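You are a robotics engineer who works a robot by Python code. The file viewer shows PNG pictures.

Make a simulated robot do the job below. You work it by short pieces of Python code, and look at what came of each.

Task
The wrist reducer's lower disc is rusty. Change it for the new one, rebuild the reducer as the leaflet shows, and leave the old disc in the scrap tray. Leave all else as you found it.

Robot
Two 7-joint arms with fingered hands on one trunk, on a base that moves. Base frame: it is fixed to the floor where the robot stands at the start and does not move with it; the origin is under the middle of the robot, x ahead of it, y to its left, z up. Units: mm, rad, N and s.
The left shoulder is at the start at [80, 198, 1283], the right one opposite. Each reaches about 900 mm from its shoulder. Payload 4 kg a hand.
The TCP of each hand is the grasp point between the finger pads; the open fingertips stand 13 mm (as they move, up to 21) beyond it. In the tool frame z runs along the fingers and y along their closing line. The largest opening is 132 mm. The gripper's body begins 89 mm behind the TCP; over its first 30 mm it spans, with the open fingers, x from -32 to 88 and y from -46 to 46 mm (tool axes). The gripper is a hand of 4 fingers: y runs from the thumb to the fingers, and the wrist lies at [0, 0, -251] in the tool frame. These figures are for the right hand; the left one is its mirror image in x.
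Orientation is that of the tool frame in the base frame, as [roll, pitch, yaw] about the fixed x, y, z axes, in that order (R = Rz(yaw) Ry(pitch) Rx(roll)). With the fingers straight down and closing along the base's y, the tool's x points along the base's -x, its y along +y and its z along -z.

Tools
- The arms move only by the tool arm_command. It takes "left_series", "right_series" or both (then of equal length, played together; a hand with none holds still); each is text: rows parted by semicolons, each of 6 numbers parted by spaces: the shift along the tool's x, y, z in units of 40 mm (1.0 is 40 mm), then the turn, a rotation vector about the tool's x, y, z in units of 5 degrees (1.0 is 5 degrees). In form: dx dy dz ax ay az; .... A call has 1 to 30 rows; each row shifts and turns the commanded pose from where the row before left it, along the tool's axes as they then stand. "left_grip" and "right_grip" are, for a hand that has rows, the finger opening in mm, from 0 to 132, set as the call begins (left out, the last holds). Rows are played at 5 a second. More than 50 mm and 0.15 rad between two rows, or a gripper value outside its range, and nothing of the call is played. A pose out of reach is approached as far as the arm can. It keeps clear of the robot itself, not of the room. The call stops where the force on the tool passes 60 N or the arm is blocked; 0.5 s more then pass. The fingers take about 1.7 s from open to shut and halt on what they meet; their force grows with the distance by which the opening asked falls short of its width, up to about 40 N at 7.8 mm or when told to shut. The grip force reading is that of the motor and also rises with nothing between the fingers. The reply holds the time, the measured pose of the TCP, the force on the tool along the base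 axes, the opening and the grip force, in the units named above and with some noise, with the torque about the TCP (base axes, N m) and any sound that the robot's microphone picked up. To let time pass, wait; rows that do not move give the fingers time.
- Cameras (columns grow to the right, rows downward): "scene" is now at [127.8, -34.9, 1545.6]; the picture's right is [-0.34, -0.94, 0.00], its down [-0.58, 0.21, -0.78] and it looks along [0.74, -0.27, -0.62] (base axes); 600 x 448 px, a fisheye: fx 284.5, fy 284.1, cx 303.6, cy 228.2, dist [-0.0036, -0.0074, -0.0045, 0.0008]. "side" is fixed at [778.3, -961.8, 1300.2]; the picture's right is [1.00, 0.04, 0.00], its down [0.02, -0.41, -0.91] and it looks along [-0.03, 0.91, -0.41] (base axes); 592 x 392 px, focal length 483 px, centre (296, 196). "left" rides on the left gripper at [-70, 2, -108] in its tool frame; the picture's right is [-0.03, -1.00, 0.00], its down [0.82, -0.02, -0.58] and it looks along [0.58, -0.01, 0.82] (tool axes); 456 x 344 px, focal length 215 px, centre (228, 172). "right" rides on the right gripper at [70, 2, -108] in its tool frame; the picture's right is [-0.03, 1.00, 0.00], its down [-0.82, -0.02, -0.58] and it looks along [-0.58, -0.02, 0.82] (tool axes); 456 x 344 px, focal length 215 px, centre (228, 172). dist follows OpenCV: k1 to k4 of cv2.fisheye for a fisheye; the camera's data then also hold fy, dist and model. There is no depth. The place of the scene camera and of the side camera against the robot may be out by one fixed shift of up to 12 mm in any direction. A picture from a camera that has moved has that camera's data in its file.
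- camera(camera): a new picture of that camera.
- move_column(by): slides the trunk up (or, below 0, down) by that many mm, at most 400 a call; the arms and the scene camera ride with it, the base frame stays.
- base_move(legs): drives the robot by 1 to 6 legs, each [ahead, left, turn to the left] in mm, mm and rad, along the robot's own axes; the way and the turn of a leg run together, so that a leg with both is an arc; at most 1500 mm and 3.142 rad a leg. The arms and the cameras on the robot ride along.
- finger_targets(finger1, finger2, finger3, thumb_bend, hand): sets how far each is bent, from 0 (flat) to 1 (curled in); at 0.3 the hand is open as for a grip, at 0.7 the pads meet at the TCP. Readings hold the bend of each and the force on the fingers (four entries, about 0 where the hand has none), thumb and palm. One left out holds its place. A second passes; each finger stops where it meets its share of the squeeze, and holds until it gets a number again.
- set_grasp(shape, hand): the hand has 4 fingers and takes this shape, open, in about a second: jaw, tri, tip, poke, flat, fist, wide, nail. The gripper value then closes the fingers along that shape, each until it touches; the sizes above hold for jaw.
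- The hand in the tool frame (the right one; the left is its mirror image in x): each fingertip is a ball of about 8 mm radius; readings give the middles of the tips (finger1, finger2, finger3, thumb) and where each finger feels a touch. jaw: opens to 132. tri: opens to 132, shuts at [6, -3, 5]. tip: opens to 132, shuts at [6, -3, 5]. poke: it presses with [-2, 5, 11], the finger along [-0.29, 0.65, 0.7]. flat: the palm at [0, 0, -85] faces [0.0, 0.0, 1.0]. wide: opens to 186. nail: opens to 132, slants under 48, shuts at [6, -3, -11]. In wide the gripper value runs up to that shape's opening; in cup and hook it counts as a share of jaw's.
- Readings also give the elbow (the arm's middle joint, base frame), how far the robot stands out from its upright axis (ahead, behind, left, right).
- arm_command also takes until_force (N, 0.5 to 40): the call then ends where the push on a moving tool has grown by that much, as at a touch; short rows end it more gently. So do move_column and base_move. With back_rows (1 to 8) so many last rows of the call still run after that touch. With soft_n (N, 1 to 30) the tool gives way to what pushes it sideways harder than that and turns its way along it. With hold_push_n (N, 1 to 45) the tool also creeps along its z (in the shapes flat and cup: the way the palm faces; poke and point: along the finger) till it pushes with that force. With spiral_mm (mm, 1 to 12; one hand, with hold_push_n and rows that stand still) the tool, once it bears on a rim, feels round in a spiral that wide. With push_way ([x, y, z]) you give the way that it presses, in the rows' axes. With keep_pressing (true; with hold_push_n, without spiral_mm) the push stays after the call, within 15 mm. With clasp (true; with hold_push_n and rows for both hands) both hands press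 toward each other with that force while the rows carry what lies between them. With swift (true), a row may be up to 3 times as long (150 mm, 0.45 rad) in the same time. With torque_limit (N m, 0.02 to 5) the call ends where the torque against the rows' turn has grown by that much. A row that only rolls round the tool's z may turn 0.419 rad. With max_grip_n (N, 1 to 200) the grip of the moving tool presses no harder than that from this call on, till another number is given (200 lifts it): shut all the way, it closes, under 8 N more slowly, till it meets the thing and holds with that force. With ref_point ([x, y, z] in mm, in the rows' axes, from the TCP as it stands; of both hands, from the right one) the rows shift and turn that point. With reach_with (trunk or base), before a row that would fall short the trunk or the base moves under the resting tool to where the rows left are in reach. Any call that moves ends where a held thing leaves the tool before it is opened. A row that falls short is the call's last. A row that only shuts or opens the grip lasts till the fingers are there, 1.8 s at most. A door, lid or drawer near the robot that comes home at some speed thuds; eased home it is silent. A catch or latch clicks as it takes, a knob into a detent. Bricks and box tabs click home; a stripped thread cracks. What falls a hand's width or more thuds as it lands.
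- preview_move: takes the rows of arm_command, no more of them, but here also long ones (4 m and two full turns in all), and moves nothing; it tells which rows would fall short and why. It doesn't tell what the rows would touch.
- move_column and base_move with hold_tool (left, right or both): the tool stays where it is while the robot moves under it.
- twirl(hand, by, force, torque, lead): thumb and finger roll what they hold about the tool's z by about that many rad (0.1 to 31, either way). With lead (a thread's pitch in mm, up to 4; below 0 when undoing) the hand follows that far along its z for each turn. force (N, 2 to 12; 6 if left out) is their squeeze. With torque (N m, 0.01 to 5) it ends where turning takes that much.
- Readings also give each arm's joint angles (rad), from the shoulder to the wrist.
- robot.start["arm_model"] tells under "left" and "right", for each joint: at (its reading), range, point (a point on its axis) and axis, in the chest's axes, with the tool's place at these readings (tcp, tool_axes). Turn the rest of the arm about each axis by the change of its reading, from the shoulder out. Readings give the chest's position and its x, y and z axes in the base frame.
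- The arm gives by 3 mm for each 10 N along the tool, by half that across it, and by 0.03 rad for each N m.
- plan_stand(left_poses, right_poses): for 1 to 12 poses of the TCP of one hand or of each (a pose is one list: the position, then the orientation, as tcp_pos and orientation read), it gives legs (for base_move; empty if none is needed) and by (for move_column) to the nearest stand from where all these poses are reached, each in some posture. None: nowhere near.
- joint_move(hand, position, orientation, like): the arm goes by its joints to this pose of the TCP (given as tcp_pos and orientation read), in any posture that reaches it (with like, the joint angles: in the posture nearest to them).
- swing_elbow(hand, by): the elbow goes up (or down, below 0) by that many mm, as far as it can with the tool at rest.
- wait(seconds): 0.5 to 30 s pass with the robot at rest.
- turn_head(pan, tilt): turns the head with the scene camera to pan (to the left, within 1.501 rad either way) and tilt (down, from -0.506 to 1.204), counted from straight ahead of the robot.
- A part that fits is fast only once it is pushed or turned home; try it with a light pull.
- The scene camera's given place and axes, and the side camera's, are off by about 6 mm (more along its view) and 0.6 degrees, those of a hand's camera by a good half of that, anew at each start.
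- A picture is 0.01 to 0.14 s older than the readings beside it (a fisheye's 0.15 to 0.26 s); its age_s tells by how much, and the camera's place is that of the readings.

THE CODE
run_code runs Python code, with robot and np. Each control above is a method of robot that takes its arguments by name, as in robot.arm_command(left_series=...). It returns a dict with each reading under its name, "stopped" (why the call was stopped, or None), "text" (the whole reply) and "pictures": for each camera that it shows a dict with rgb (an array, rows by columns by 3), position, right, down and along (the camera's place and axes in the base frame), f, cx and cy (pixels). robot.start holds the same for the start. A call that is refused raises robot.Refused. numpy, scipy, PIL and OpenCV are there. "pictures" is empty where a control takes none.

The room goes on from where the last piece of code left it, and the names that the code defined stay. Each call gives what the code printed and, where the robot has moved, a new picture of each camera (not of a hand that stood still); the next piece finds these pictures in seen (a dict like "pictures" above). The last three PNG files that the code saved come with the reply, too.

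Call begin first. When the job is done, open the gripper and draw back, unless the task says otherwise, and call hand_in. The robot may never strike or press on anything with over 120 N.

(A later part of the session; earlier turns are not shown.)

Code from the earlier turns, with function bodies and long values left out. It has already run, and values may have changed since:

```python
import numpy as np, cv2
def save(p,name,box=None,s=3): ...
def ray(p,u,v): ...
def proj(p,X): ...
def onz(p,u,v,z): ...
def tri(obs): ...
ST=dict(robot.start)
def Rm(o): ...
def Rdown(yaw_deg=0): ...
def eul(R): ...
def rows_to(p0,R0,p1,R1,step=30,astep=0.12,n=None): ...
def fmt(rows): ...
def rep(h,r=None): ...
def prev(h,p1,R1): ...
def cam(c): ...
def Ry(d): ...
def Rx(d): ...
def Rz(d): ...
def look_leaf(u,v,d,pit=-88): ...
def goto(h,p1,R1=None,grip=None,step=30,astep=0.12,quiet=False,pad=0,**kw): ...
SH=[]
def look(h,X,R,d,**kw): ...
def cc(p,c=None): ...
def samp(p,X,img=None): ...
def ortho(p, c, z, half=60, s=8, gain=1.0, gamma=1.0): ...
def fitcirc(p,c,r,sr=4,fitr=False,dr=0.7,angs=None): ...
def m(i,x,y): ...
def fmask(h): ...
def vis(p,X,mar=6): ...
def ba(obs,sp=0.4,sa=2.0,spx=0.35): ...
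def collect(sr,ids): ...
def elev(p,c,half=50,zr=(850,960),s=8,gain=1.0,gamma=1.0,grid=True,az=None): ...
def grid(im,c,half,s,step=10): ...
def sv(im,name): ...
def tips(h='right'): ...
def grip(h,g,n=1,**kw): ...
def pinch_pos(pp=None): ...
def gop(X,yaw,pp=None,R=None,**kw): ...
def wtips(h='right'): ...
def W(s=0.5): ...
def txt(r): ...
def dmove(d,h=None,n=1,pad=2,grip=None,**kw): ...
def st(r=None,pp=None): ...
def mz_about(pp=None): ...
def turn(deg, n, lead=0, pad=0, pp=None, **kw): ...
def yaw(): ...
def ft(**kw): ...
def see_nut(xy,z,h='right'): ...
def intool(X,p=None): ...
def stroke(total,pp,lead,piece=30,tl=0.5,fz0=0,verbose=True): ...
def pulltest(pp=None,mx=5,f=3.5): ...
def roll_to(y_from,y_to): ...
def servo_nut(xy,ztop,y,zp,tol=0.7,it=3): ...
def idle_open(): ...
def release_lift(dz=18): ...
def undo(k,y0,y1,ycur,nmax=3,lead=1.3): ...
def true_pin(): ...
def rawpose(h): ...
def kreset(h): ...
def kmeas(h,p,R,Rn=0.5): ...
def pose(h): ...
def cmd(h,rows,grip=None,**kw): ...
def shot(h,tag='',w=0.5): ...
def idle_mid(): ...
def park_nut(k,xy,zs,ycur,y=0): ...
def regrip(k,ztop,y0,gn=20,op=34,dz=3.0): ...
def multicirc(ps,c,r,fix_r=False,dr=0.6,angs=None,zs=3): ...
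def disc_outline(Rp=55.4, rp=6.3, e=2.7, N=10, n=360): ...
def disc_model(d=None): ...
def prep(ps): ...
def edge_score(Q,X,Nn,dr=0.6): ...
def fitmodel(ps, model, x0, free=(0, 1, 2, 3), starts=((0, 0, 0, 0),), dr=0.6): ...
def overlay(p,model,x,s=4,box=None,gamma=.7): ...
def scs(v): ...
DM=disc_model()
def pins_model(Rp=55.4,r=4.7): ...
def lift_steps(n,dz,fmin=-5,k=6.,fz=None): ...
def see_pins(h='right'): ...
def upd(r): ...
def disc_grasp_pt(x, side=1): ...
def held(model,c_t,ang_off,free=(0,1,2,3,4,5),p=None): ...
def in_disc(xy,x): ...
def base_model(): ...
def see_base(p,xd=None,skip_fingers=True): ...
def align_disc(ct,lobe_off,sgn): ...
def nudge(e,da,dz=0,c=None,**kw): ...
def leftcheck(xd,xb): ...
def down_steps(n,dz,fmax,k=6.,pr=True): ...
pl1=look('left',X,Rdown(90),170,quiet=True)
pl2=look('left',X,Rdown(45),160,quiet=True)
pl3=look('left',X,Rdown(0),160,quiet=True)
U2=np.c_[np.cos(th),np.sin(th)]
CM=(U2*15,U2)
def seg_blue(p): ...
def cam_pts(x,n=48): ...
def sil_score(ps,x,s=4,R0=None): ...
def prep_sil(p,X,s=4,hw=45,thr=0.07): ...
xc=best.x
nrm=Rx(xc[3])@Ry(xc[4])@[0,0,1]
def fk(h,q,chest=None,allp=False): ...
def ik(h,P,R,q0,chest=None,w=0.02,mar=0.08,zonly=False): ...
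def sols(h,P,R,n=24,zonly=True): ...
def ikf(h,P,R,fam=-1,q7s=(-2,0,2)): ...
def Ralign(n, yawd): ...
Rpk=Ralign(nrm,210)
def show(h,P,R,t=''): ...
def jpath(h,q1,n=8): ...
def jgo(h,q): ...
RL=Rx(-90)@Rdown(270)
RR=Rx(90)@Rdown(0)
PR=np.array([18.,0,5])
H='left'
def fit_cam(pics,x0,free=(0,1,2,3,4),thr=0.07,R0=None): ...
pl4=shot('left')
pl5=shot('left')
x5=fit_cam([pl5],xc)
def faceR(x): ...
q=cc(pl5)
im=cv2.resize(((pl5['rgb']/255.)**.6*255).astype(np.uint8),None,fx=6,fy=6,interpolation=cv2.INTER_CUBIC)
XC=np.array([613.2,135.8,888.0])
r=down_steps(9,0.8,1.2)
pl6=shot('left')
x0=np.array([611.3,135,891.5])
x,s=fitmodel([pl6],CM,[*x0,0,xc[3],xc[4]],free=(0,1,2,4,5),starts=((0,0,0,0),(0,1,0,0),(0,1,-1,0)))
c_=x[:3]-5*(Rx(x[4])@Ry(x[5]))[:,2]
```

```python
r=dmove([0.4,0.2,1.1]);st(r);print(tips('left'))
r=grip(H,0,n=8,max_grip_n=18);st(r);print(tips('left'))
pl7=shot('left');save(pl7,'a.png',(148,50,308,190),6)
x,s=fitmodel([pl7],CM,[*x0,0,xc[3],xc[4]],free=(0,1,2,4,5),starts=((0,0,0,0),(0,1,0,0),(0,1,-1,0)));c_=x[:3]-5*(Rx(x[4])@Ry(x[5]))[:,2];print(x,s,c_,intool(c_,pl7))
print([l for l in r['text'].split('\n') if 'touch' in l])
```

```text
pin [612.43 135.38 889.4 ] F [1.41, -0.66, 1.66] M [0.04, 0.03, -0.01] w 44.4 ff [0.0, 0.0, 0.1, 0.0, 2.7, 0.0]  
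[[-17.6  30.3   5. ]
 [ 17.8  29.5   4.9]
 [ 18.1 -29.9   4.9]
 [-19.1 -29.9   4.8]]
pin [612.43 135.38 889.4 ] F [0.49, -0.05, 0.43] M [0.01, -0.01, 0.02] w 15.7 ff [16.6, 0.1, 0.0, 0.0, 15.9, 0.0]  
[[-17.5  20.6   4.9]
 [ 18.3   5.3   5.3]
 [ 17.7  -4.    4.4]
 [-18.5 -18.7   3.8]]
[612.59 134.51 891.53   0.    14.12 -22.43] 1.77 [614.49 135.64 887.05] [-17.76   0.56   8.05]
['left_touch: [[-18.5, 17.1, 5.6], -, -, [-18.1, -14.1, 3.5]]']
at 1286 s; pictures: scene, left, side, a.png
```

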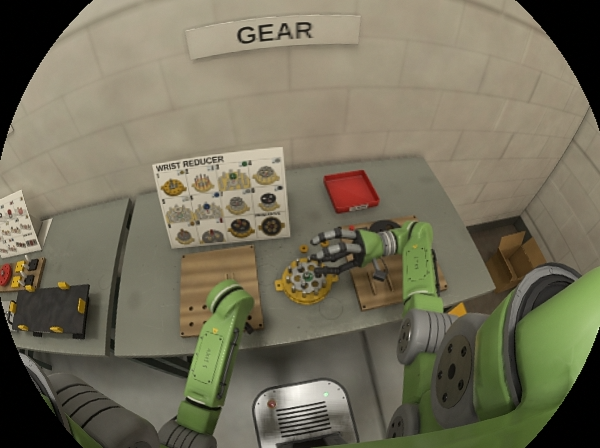

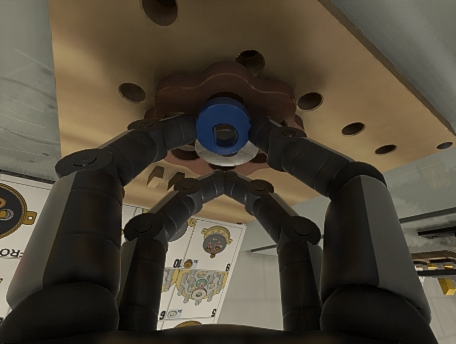

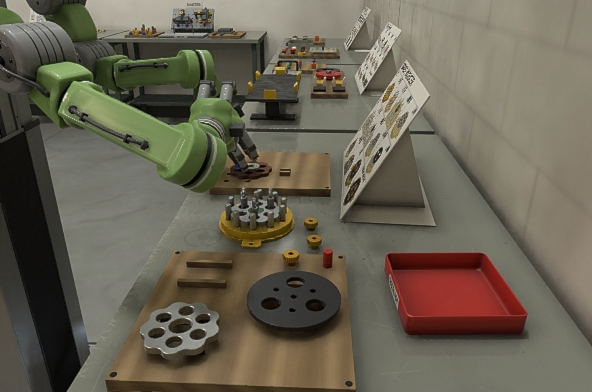

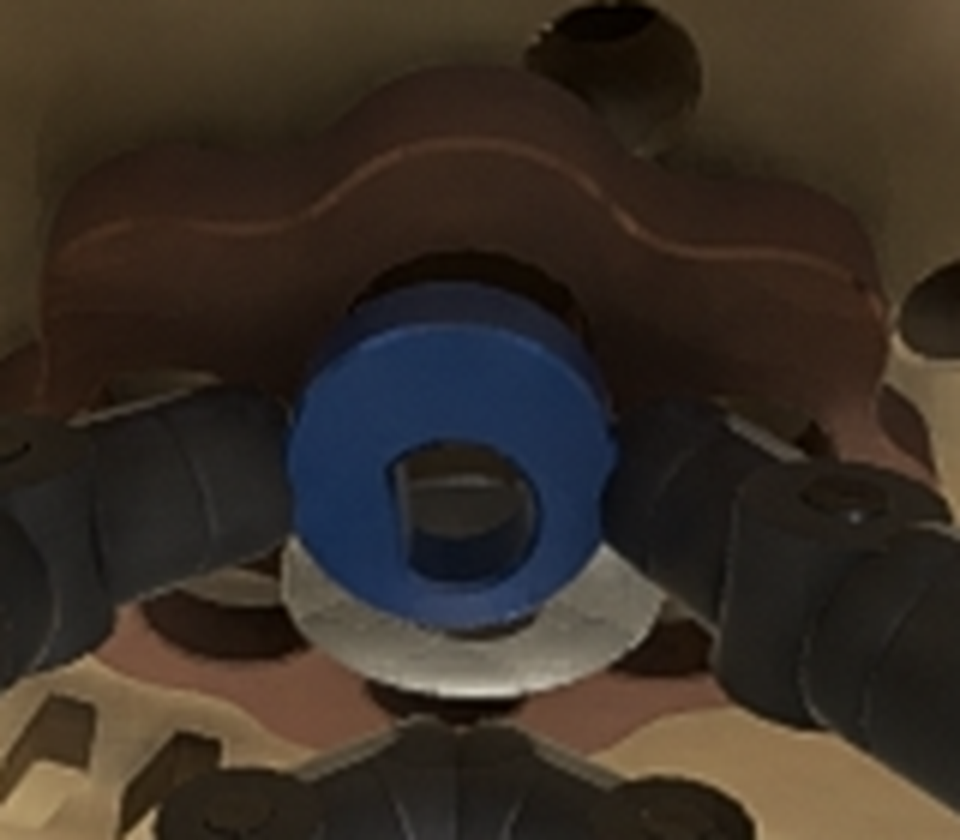

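```python
r=dmove(nrm*3,n=2,pad=1);st(r)
r=dmove([0,0,4],n=2,pad=2);st(r);print(tips('left'))
def held_cam(h,c_t,p=None,tilt=(0,0)):
    # fit the face circle in the tool frame; returns the face centre and normal (tool frame)
    p=p or shot(h);q=cc(p);R,t=p['R'],p['tcp']
    q=dict(q);q['position']=R.T@(q['position']-t)
    for k in('right','down','along'):q[k]=R.T@q[k]
    x,s=fitmodel([q],CM,[*c_t,0,*tilt],free=(0,1,2,4,5),starts=((0,0,0,0),(0.8,0,-1,0),(-0.8,0,1,0)))
    return x,s,q,p
x,s,q,p_=held_cam('left',[-17.8,0.5,3]);print(x,s)
L=[p for p in SH if p['h']=='left'][-12:]
ims=[]
for p in L:
    uv=proj(cc(p),[715,107,883])[0];print(p['tcp'].round(),uv.round())
cand=[p for p in SH if 30<proj(cc(p),[715,107,883])[0][0]<420 and 15<proj(cc(p),[715,107,883])[0][1]<330 and 0<(np.array([715,107,883])-p['position'])@p['along']<260]
print(len(cand))
sel=cand[-8:]
ims=[grid(ortho(p,[715,107],883,half=35,s=5,gamma=.7),0,35,5) for p in sel]
while len(ims)<8: ims.append(ims[0]*0)
sv(np.vstack([np.hstack(ims[:4]),np.hstack(ims[4:])]),'a.png')
```

```text
pin [611.7  134.23 891.92] F [0.2, -0.1, 0.4] M [0.03, 0.01, 0.02] w 15.5 ff [16.6, 0.0, 0.1, 0.0, 16.5, 0.0]  
pin [611.65 134.25 896.01] F [0.2, 0.28, -0.43] M [0.03, -0.03, 0.01] w 15.5 ff [16.4, 0.1, 0.0, 0.1, 16.5, 0.0]  
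[[-17.5  20.6   4.9]
 [ 17.9   3.    4.2]
 [ 18.3  -3.4   3.6]
 [-18.5 -18.7   3.8]]
[-17.72   0.28   3.72   0.    -2.32   1.43] 1.88
[674.  45. 936.] [322. -11.]
[659.  81. 990.] [296.  43.]
[620. 168. 919.] [330. 200.]
[636. 155. 912.] [366. 112.]
[643. 140. 911.] [294.   9.]
[ 641.    4. 1022.] [ 84. 464.]
[ 618.  107. 1023.] [278. 217.]
[610. 133. 938.] [150. 154.]
[620. 140. 914.] [141. 169.]
[624. 142. 901.] [136. 179.]
[625. 142. 902.] [136. 177.]
[624. 141. 908.] [139. 171.]
21
at 1288 s; pictures: scene, left, side, a.png
```

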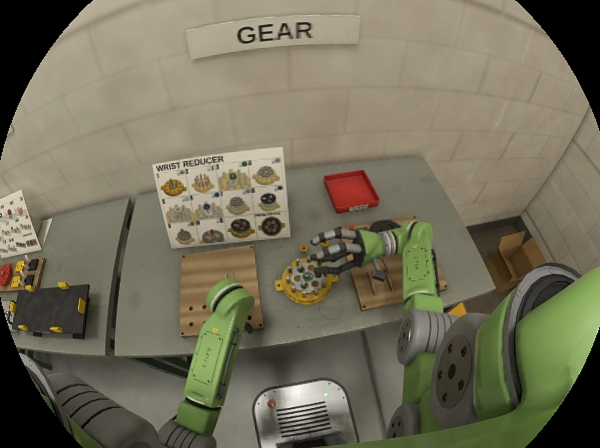

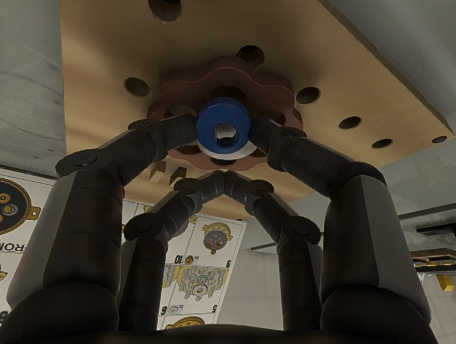

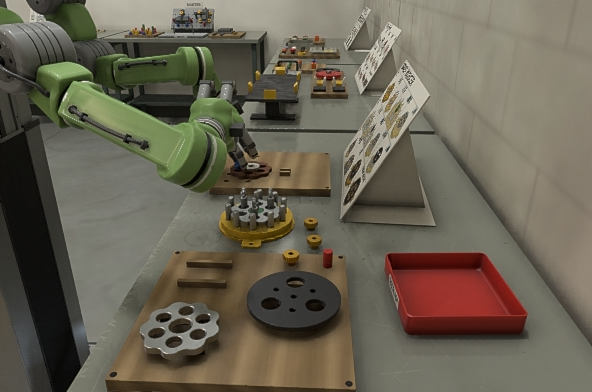

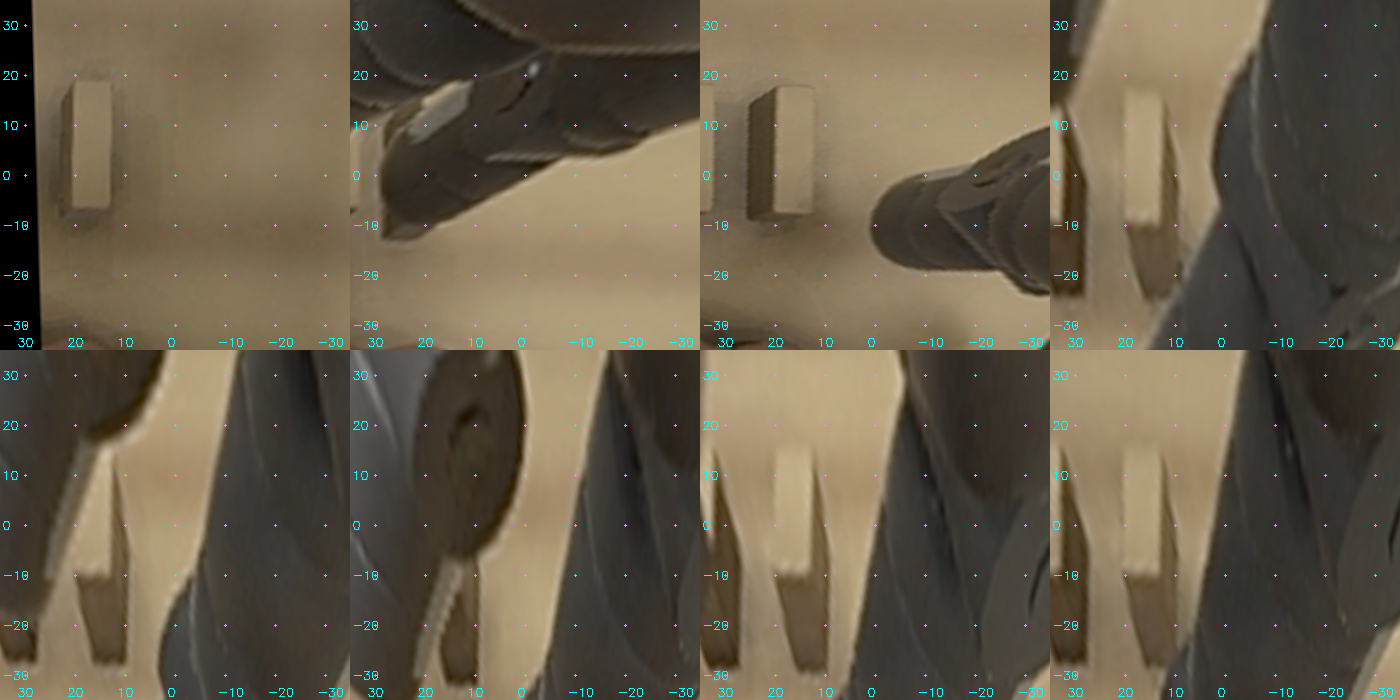

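```python
c0=pinch_pos()
r=gop([c0[0],c0[1],906],0,R=Rpk,step=5,quiet=True)
r=gop([640,134,908],180,step=10,astep=.06,quiet=True);st(r)
r=gop([715,133,908],180,step=15,quiet=True,pad=2);st(r)
x,s,q,p_=held_cam('left',[-17.8,0.5,3]);print(x,s)
sv(grid(ortho(p_,[720.5,133],883,half=40,s=10,gamma=.7),0,40,10),'a.png');save(p_,'b.png',(128,20,328,200),4)
```

```text
pin [639.91 133.91 907.43] F [0.3, 0.1, -0.6] M [-0.01, 0.03, 0.01] w 15.5 ff [16.5, 0.0, 0.1, 0.0, 16.4, 0.0]  
pin [713.8  133.23 908.49] F [0.12, 0.2, -0.72] M [0.02, -0.02, 0.03] w 15.5 ff [16.5, 0.0, 0.0, 0.0, 16.6, 0.0]  
[-17.76   0.2    3.68   0.    -3.61   1.64] 1.36
at 1294 s; pictures: scene, left, side, a.png, b.png
```

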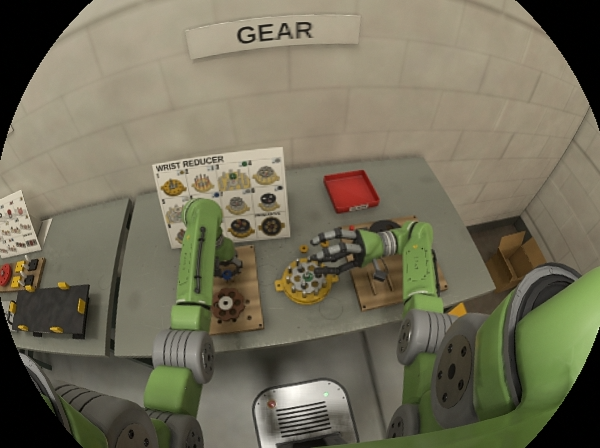

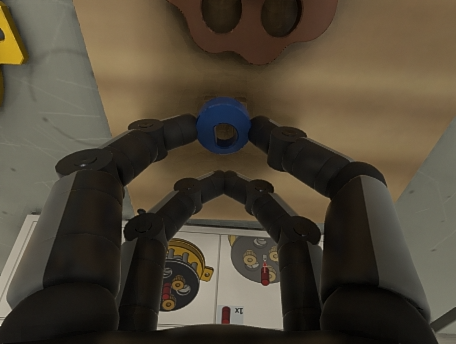

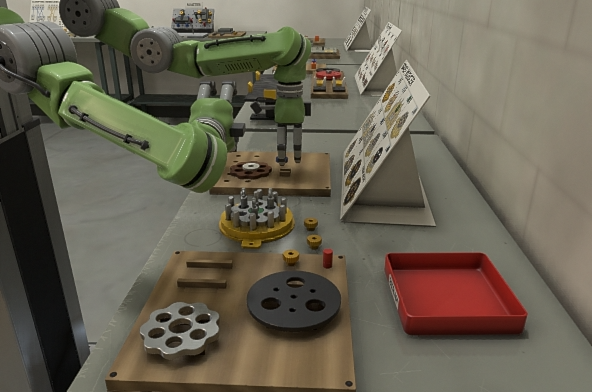

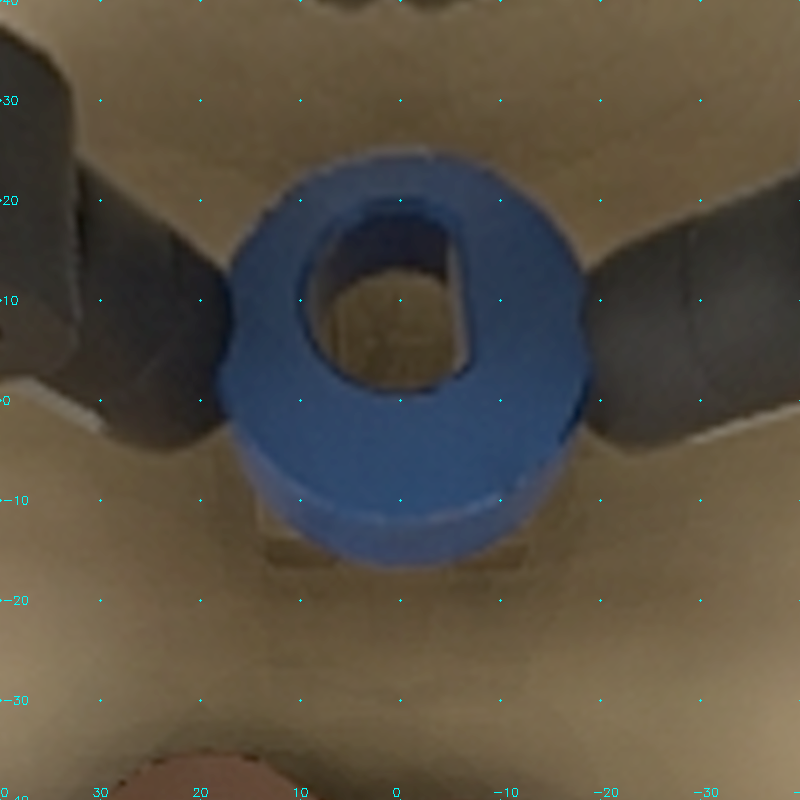

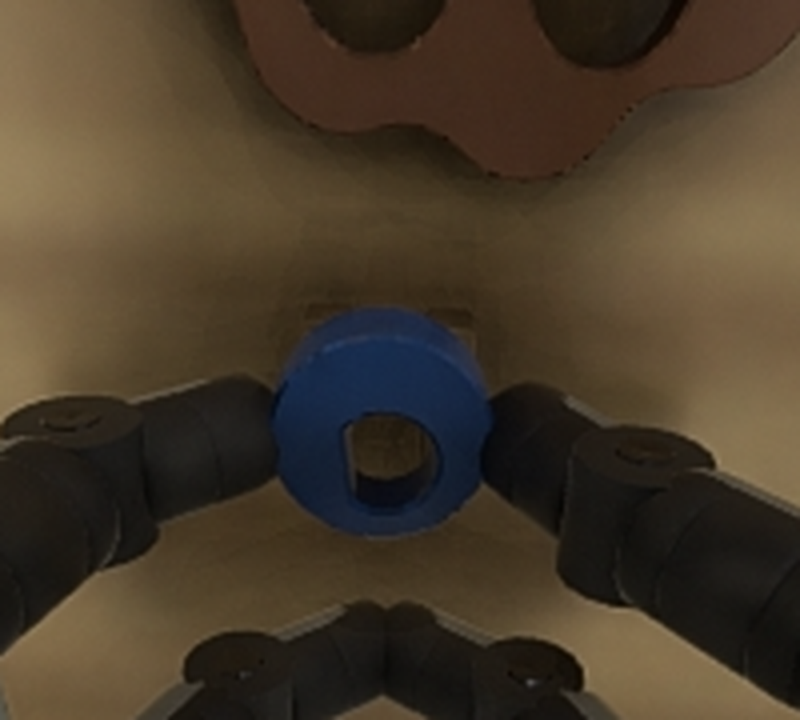

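```python
r=gop([719.2,133.4,897],180,step=3,quiet=True,pad=2,until_force=3);st(r)
r=down_steps(10,0.9,1.5)
zc=pinch_pos()[2]
x,s,q,p_=held_cam('left',[-17.8,0.5,3]);print(x,s)
r=grip(H,42,n=8);st(r)
x,s,q,p_=held_cam('left',[-17.8,0.5,3]);print(x,s,p_['tcp']+p_['R']@x[:3])
save(p_,'b.png',(128,20,328,200),4)
```

```text
pin [719.64 133.11 897.19] F [-0.25, 0.02, -0.66] M [-0.04, 0.01, 0.01] w 15.5 ff [16.4, 0.0, 0.0, 0.1, 16.5, 0.0]  
pin [719.96 133.15 896.3 ] F [-0.31, 0.19, -0.12] M [0.02, -0.01, 0.01] w 15.5 ff [16.5, 0.1, 0.0, 0.1, 16.5, 0.1]  
pin [719.66 133.09 895.4 ] F [0.28, -0.06, -0.1] M [0.0, -0.01, -0.02] w 15.5 ff [16.4, 0.0, 0.1, 0.1, 16.5, 0.1]  
pin [719.63 133.06 894.34] F [-0.34, -0.1, -0.91] M [0.0, -0.04, -0.02] w 15.5 ff [16.5, 0.0, 0.1, 0.0, 16.5, 0.0]  
pin [719.59 133.19 893.37] F [-0.27, 0.28, -0.56] M [-0.01, 0.01, 0.04] w 15.5 ff [16.6, 0.0, 0.0, 0.1, 16.6, 0.0]  
pin [719.36 133.47 892.15] F [0.14, -0.15, -0.36] M [0.0, 0.02, 0.04] w 15.5 ff [16.5, 0.0, 0.0, 0.0, 16.5, 0.0]  
pin [719.58 133.62 891.26] F [0.56, -0.04, -0.62] M [0.0, 0.0, -0.01] w 15.5 ff [16.5, 0.0, 0.0, 0.1, 16.5, 0.0]  
pin [719.68 133.4  890.31] F [0.19, 0.02, -0.57] M [0.02, -0.01, 0.01] w 15.5 ff [16.5, 0.0, 0.1, 0.0, 16.6, 0.1]  
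pin [719.6  133.27 889.35] F [0.15, 0.09, -0.32] M [0.02, -0.03, 0.02] w 15.5 ff [16.4, 0.0, 0.0, 0.0, 16.5, 0.0]  
pin [719.57 133.3  888.41] F [0.44, 0.45, -0.29] M [-0.02, 0.0, -0.02] w 15.5 ff [16.5, 0.0, 0.0, 0.0, 16.5, 0.1]  
pin [719.35 133.28 887.34] F [0.17, 0.1, -0.11] M [0.01, -0.03, 0.0] w 15.5 ff [16.5, 0.1, 0.0, 0.0, 16.6, 0.0]  
[-18.82   0.36   1.42   0.     0.15   2.37] 1.46
pin [719.42 133.29 887.37] F [-0.01, -0.02, 0.12] M [-0.02, 0.0, 0.01] w 43.0 ff [0.1, 0.0, 0.0, 0.1, 0.1, 0.1]  
[-19.78   0.15  -0.55   0.    -2.    -0.52] 1.54 [717.65 133.11 892.93]
at 1307 s; pictures: scene, left, side, b.png
```

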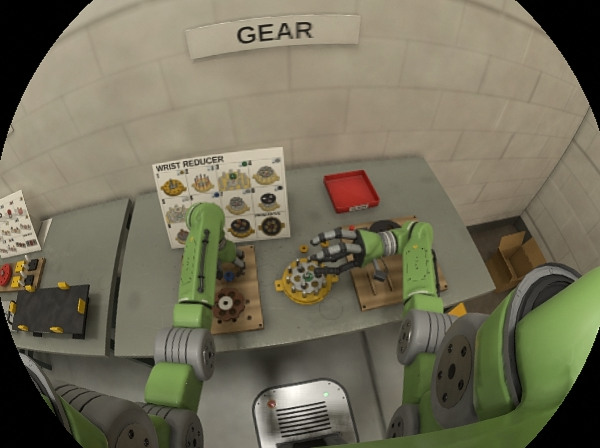

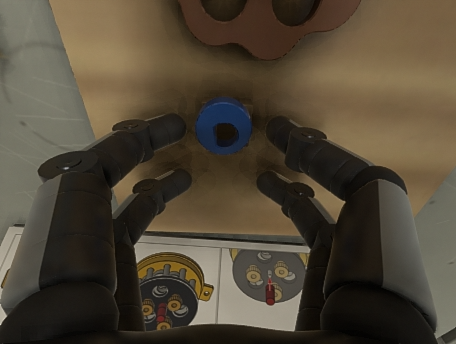

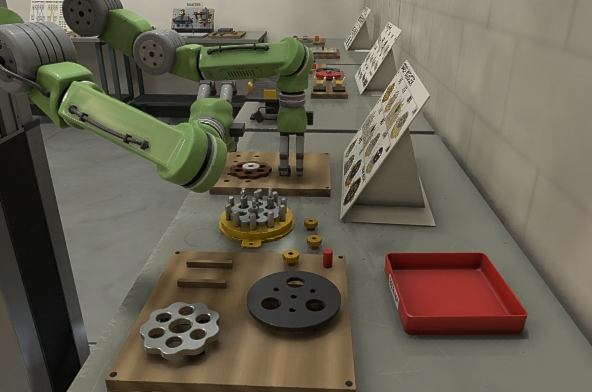

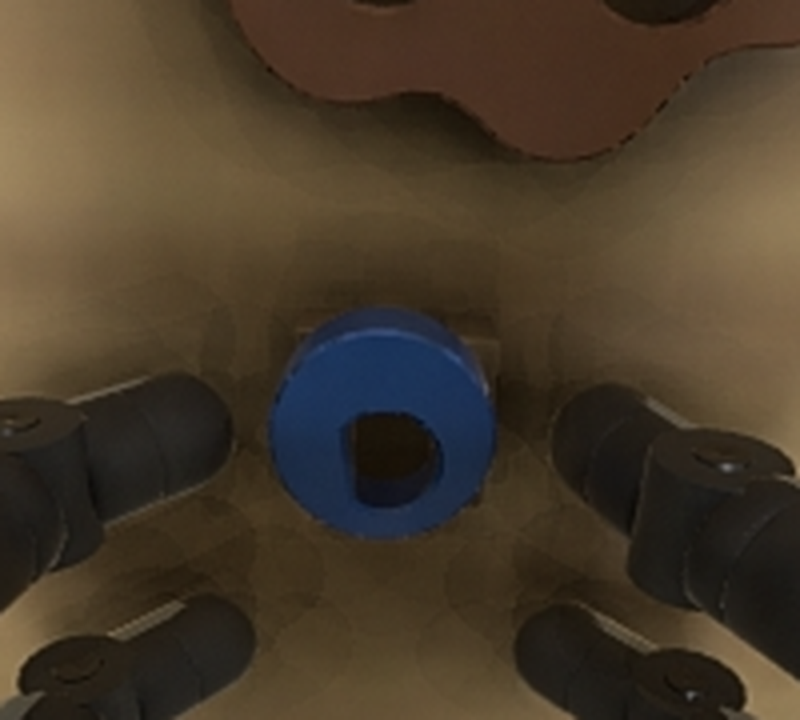

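```python
pv=[p_]
r=dmove([0,0,22],n=2,pad=0)
grip(H,70,n=2)
for P_ in ([760,133,910],[680,133,910]):
    gop(P_,180,quiet=True,pad=1);pv.append(shot('left'))
gop([700,160,912],140,quiet=True,pad=1);pv.append(shot('left'))
gop([719,133,912],180,quiet=True,pad=1);pv.append(shot('left'))
x,s=multicirc(pv,[718.5,133.2,890],15);print(x,s)
for p in pv: print(fitcirc(p,x[:3],x[3],sr=1.5,fitr=True))
sv(np.hstack([elev(p,x[:2],half=22,zr=(862,905),s=9,gamma=.6) for p in (pv[2],pv[3])]),'a.png')
sv(np.hstack([grid(ortho(p,x[:2],x[2],half=25,s=6,gamma=.6),0,25,6) for p in pv]),'b.png')
```

```text
[717.81 132.63 893.58  14.81] 1.41
(array([717.26, 133.02, 893.58]), np.float64(14.844568294173815), np.float64(1.6234728243885412))
(array([717.64, 132.5 , 893.58]), np.float64(14.841217424321663), np.float64(1.6611064148355605))
(array([718.27, 132.59, 893.58]), np.float64(14.606765868243876), np.float64(1.43357308812432))
(array([718.32, 133.22, 893.58]), np.float64(14.784756587745495), np.float64(1.4932783669514083))
(array([718.01, 132.37, 893.58]), np.float64(14.985696335275458), np.float64(1.572939956867347))
at 1316 s; pictures: scene, left, side, a.png, b.png
```

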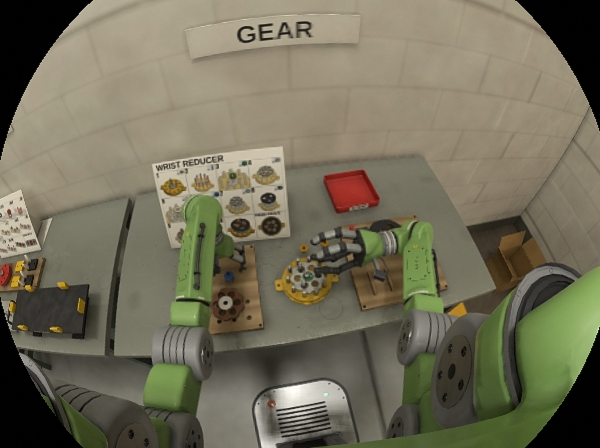

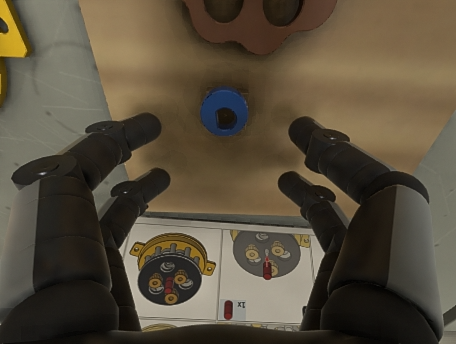

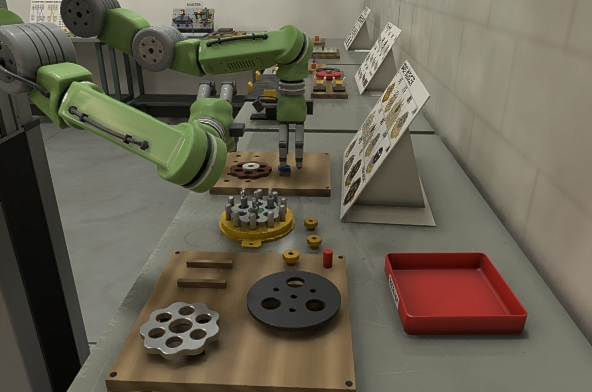

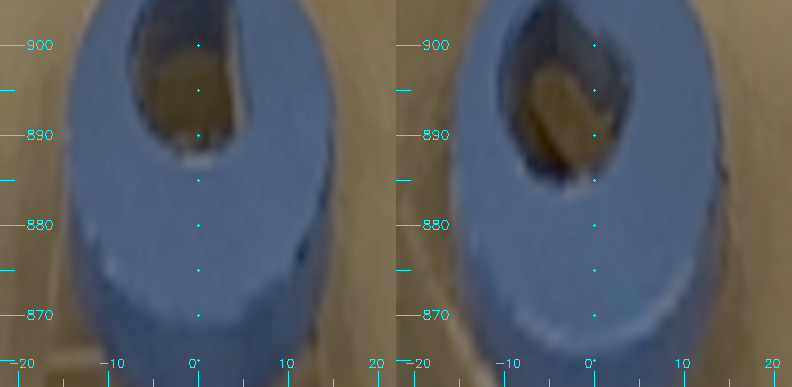

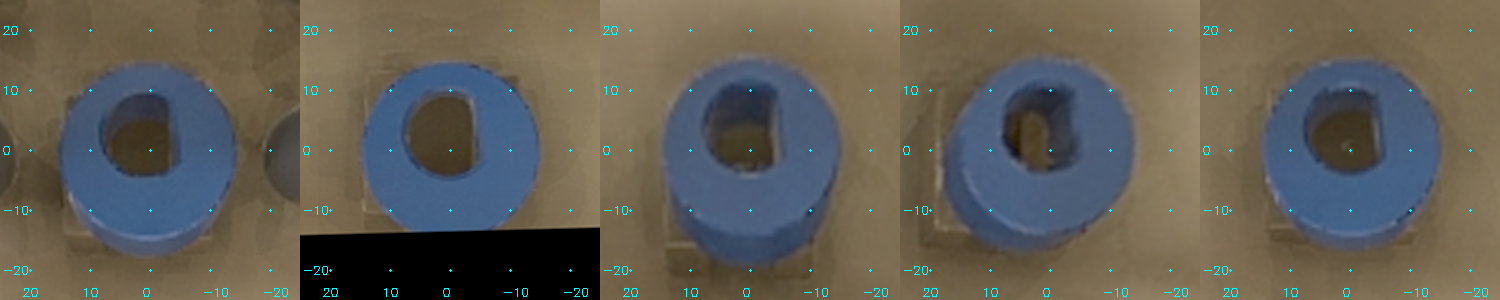

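```python
XR=np.array([717.8,132.7,893.6])
r=gop([717.8,132.7,900],180,grip=44,quiet=True,pad=4)
r=gop([717.8,132.7,888.8],180,step=2,quiet=True,pad=2,until_force=3);st(r)
p_=shot('left');c,_,s=fitcirc(p_,XR,14.8,sr=2);print(c,intool(c,p_))
e=c[:2]-pinch_pos()[:2]
if np.abs(e).max()>0.7: r=dmove([e[0],e[1],0]);st(r)
r=grip(H,0,n=8,max_grip_n=18);st(r);print(tips('left'),[l for l in r['text'].split('\n') if 'touch' in l])
p0=shot('left')
r=dmove([0,0,2],n=1,pad=2);st(r)
r=idle_open();st(r);print(tips('left'),[l for l in r['text'].split('\n') if 'touch' in l])
r=W(3);st(r)
r=dmove([0,0,6],n=2,pad=2);st(r)
p1=shot('left')
sv(np.hstack([cv2.resize(((p['rgb'][70:180,165:285]/255.)**.6*255).astype(np.uint8),None,fx=6,fy=6,interpolation=cv2.INTER_CUBIC) for p in (p0,p1)]),'a.png')
```

```text
pin [717.58 132.24 889.15] F [-0.05, -0.09, -0.32] M [0.01, 0.01, 0.0] w 43.7 ff [0.0, 0.0, 0.0, 0.1, 0.0, 0.0]  
[717.14 132.84 893.6 ] [-18.56  -0.53   0.68]
pin [717.62 132.02 889.29] F [-0.03, 0.2, 0.18] M [0.03, -0.05, -0.01] w 17.2 ff [14.8, 0.0, 0.0, 0.0, 14.7, 0.0]  
[[-18.2  20.1   4.2]
 [ 18.    3.9   4.4]
 [ 17.9  -6.5   3.9]
 [-19.  -20.    4.7]] ['left_touch: [[-17.7, 14.4, 4.6], -, -, [-17.8, -14.9, 3.9]]']
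pin [717.7  131.91 891.26] F [-0.18, 0.22, -0.03] M [0.05, 0.0, 0.0] w 17.2 ff [14.9, 0.0, 0.0, 0.0, 15.0, 0.1]  
pin [717.7  131.91 891.26] F [0.0, 0.16, -0.45] M [0.05, 0.01, 0.02] w 24.9 ff [15.4, 0.1, 0.1, 0.1, 15.5, 0.1]  
[[-18.2  20.1   4.2]
 [ 17.5  78.6   2. ]
 [ 17.7 -84.4   0.8]
 [-19.6 -20.4   4.3]] ['left_touch: [[-18.0, 15.5, 4.0], -, -, [-18.3, -15.0, 3.9]]']
pin [717.7  131.91 891.26] F [0.13, 0.1, -0.35] M [-0.01, 0.01, 0.02] w 24.9 ff [15.7, 0.0, 0.0, 0.0, 15.7, 0.0]  
pin [717.78 131.97 897.14] F [-0.12, -0.63, -0.09] M [-0.01, -0.03, -0.02] w 24.9 ff [15.8, 0.1, 0.1, 0.1, 15.7, 0.1]
at 1331 s; pictures: scene, left, side, a.png
```

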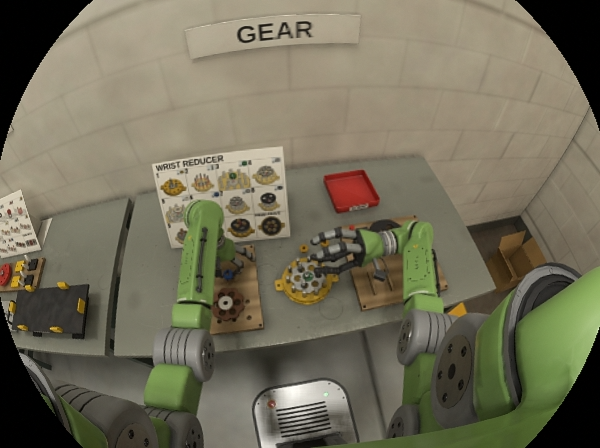

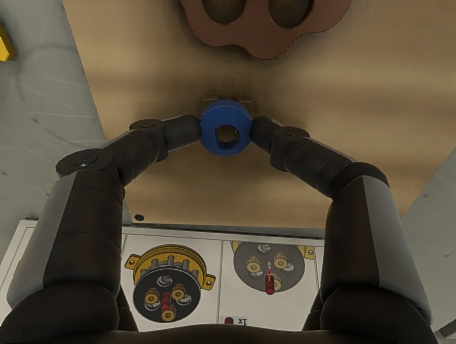

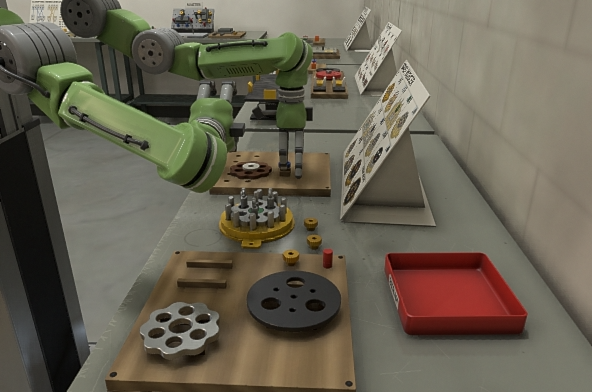

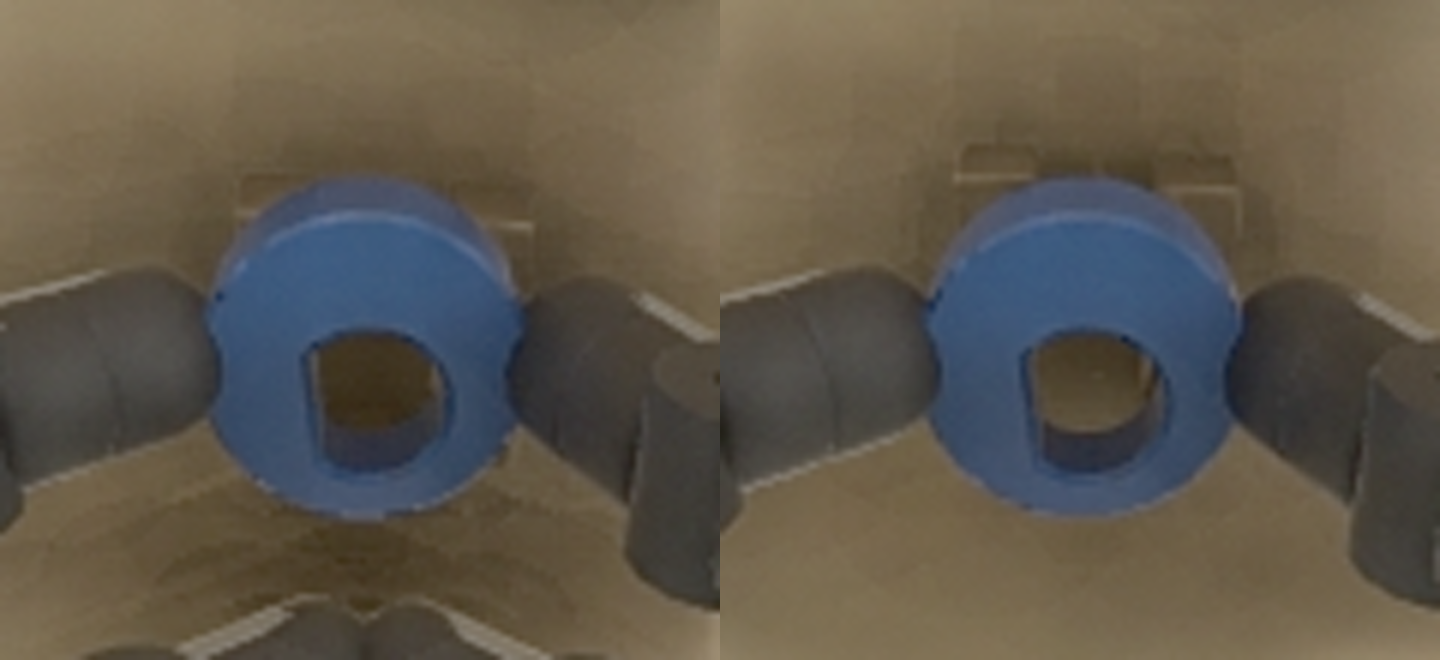

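```python
HP=np.array([715,0,1060.])
RR2=Rz(-15)@RR
r=goto('right',HP-RR2@PR-RR2[:,2]*120,RR2,quiet=True,step=20);assert not r['stopped']
r=gop([720,130,960],180,quiet=True,step=15);assert not r['stopped']
Rm1=Rx(-45)@Rdown(180)
r=gop([720,100,1010],0,R=Rm1,quiet=True,step=15,astep=.07);assert not r['stopped'];st()
r=gop([715,40,1060],0,R=Rx(-90)@Rdown(180),quiet=True,step=15,astep=.07);assert not r['stopped'];st()
r=gop(HP,0,R=RL,quiet=True,step=15,astep=.1,pad=2);assert not r['stopped'];st()
print(ST['left_joint angles'],ST['right_joint angles'],ST['chest position'])
W();kreset('right');print(pose('right')[0],HP-RR2@PR-RR2[:,2]*120)
pa=shot('right');pb=shot('left');save(pa,'a.png',(128,20,328,200),4);save(pb,'b.png',(128,20,328,200),4)
```

```text
pin [ 720.21  100.08 1009.99] F [0.8, 0.4, -1.2] M [0.02, -0.03, 0.01] w 24.9 ff [15.5, 0.1, 0.0, 0.0, 15.8, 0.0]  
pin [ 714.89   41.59 1060.44] F [0.9, 0.3, -0.4] M [0.0, -0.03, 0.02] w 24.9 ff [15.4, 0.1, 0.0, 0.0, 15.9, 0.0]  
pin [ 716.2    -0.58 1059.24] F [-0.1, -0.3, -0.1] M [0.01, 0.0, -0.02] w 24.9 ff [15.7, 0.0, 0.0, 0.0, 15.7, 0.0]  
[0.133, -0.038, 1.044, 0.269, 2.244, -2.087, 0.414] [0.452, -0.347, 1.325, 0.347, 2.288, -2.182, -1.058] [203.4, -0.5, 1392.8]
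[ 698.6 -125.4 1060.5] [ 700.03 -125.4  1060.  ]
at 1345 s; pictures: scene, right, left, side, a.png, b.png
```

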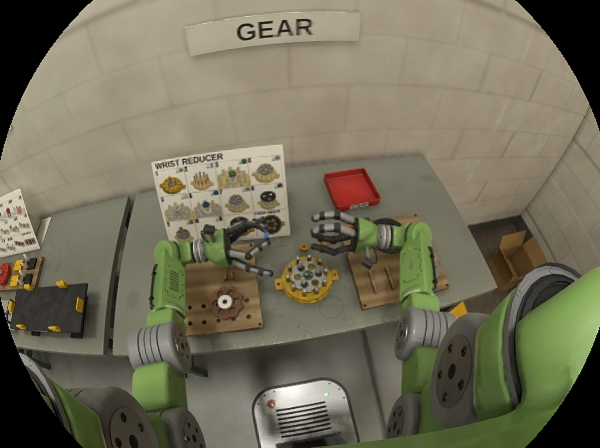

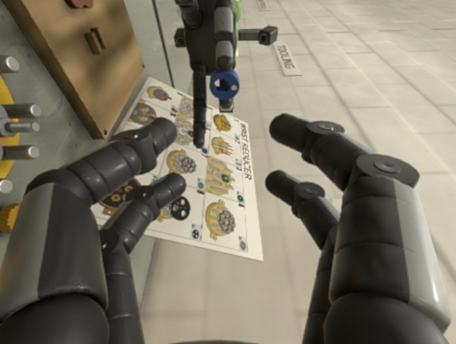

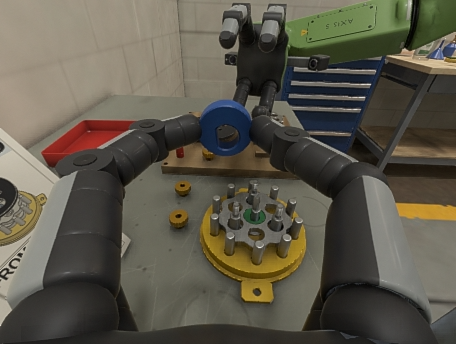

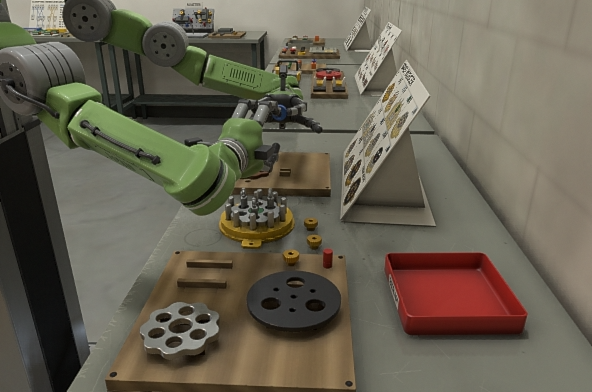

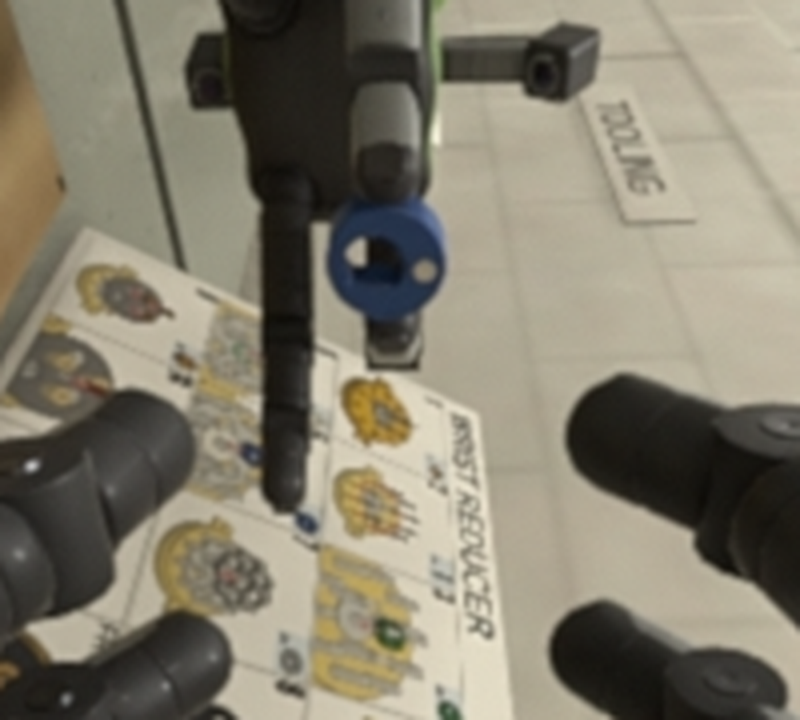

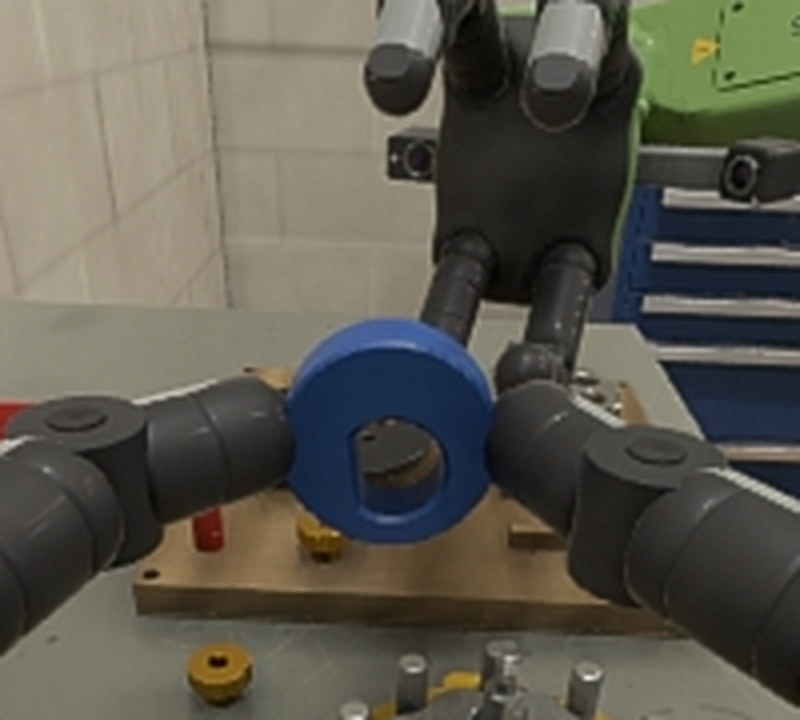

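```python
def toframe(p,t,R):
    q=dict(cc(p));q['position']=R.T@(q['position']-t)
    for k in('right','down','along'):q[k]=R.T@q[k]
    return q
W();tL,RLm=pose('left');print(tL,tips('left'))
H='right';PP=PR.copy()
pv=[]
for d in ([-25,-55,0],[25,-55,0],[-8,-50,30],[-7,-25,0]):
    r=gop(HP+d,0,R=RR2,quiet=True,pad=2,step=15,until_force=3);assert not r['stopped']
    pv.append(shot('right'))
qs=[toframe(p,tL,RLm) for p in pv]
x,s=fitmodel(qs,(U2*14.8,U2),[-18.3,0,10.3,0],free=(0,1,2),starts=((0,0,0,0),(1.5,0,0,0),(-1.5,0,0,0),(0,1.5,0,0),(0,-1.5,0,0),(0,0,2,0),(0,0,-2,0)));print(x,s)
x2,s=fitmodel(qs,(U2*14.8,U2),x,free=(0,1,2,4,5));print(x2,s)
ims=[overlay(q,(U2*14.8,U2),x2,s=6,box=None) for q in qs]
hh=min(i.shape[0] for i in ims);sv(np.hstack([i[:hh] for i in ims]),'a.png')
pb=shot('left');save(pb,'b.png',(128,0,328,180),4)
```

```text
[ 715.82    4.53 1041.38] [[-18.2  20.1   4.2]
 [ 18.6  80.4   2.7]
 [ 17.7 -84.4   0.8]
 [-19.6 -20.4   4.3]]
[-17.2    1.02  11.38   0.     0.     0.  ] 1.59
[-17.1    0.6   12.26   0.    -1.79   3.06] 1.6
at 1358 s; pictures: scene, right, left, side, b.png
```

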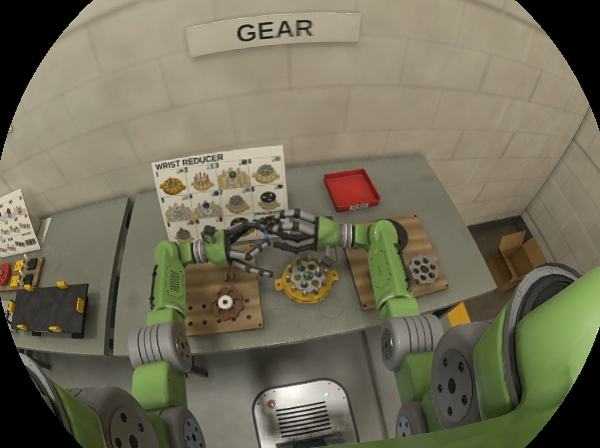

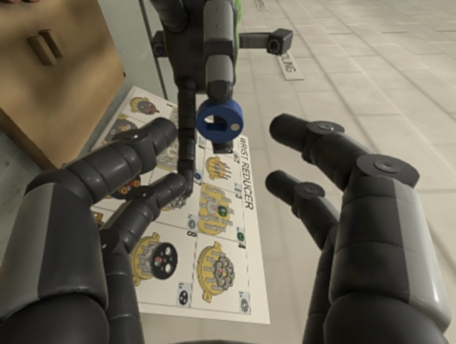

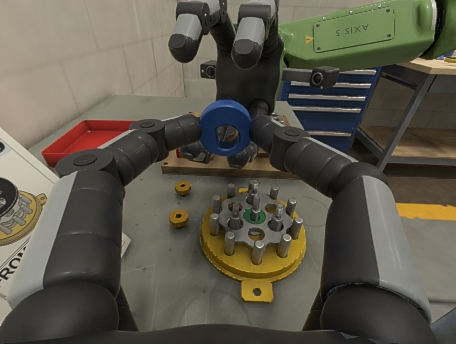

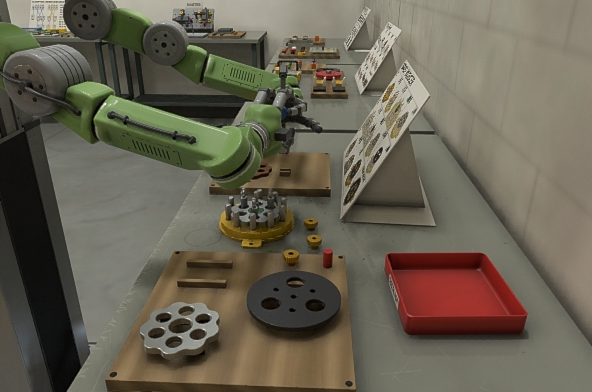

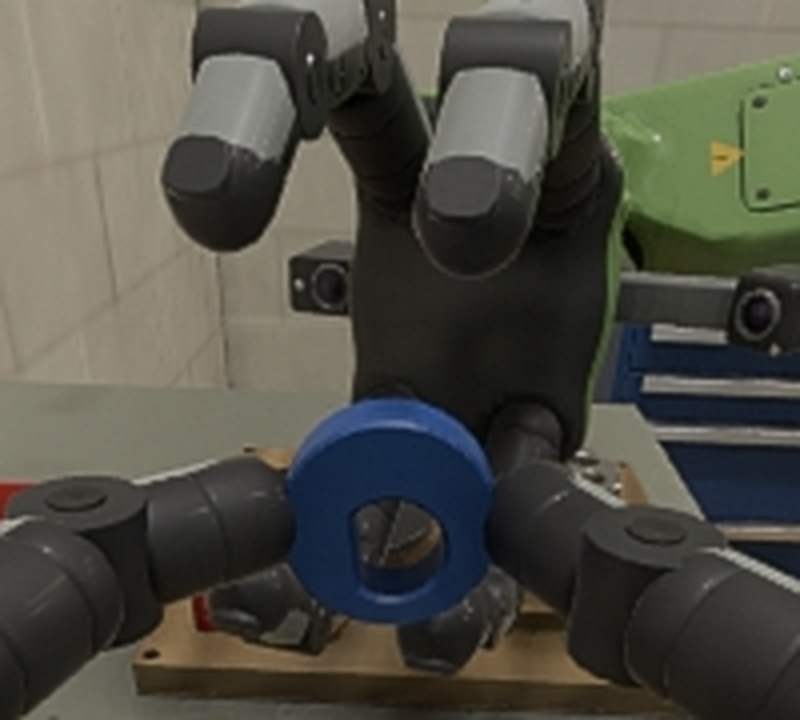

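```python
TG=tL+RLm@[-17.4,0.8,6.2];print(TG)
r=gop(TG+[-2,-10,0],0,R=RR2,grip=44,quiet=True,pad=3,step=5,until_force=3);assert not r['stopped']
r=gop(TG,0,R=RR2,quiet=True,pad=2,step=2,until_force=2.5);st(r)
pa=shot('right');pb=shot('left');print(tips('right'),ST['left_finger forces'])
def draw_tips(p,hs,s=6,box=(150,40,300,190),extra=None):
    q=cc(p);im=cv2.resize(((p['rgb']/255.)**.6*255).astype(np.uint8),None,fx=s,fy=s,interpolation=cv2.INTER_CUBIC)
    for h in hs:
        t,R=pose(h)
        for T in tips(h):
            X=t+R@T;u,v=proj(q,X)[0]*s;cv2.circle(im,(int(u),int(v)),int(7.7*215/((X-q['position'])@q['along'])*s),(255,0,0) if h=='right' else (0,255,0),1)
    if extra is not None:
        for u,v in proj(q,extra)*s: cv2.circle(im,(int(u),int(v)),1,(255,255,0),-1)
    return im[box[1]*s:box[3]*s,box[0]*s:box[2]*s]
ex=TG+cam_pts(np.zeros(5))@RLm.T
sv(draw_tips(pa,['left','right'],extra=ex),'a.png');sv(draw_tips(pb,['left','right'],extra=ex),'b.png')
```

```text
[ 716.67   -1.67 1058.78]
pin [ 717.05   -2.17 1058.62] F [0.07, 0.24, 0.27] M [-0.02, -0.01, 0.04] w 43.8 ff [0.0, 0.0, 0.0, 0.0, 0.0, 0.1]  
[[ 18.1  29.9   4.7]
 [-18.9  28.9   4.6]
 [-17.7 -30.1   4.3]
 [ 18.4 -29.9   5.3]] [15.6, 0.1, 0.1, 0.0, 15.7, 0.0]
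at 1362 s; pictures: scene, right, side, a.png, b.png
```

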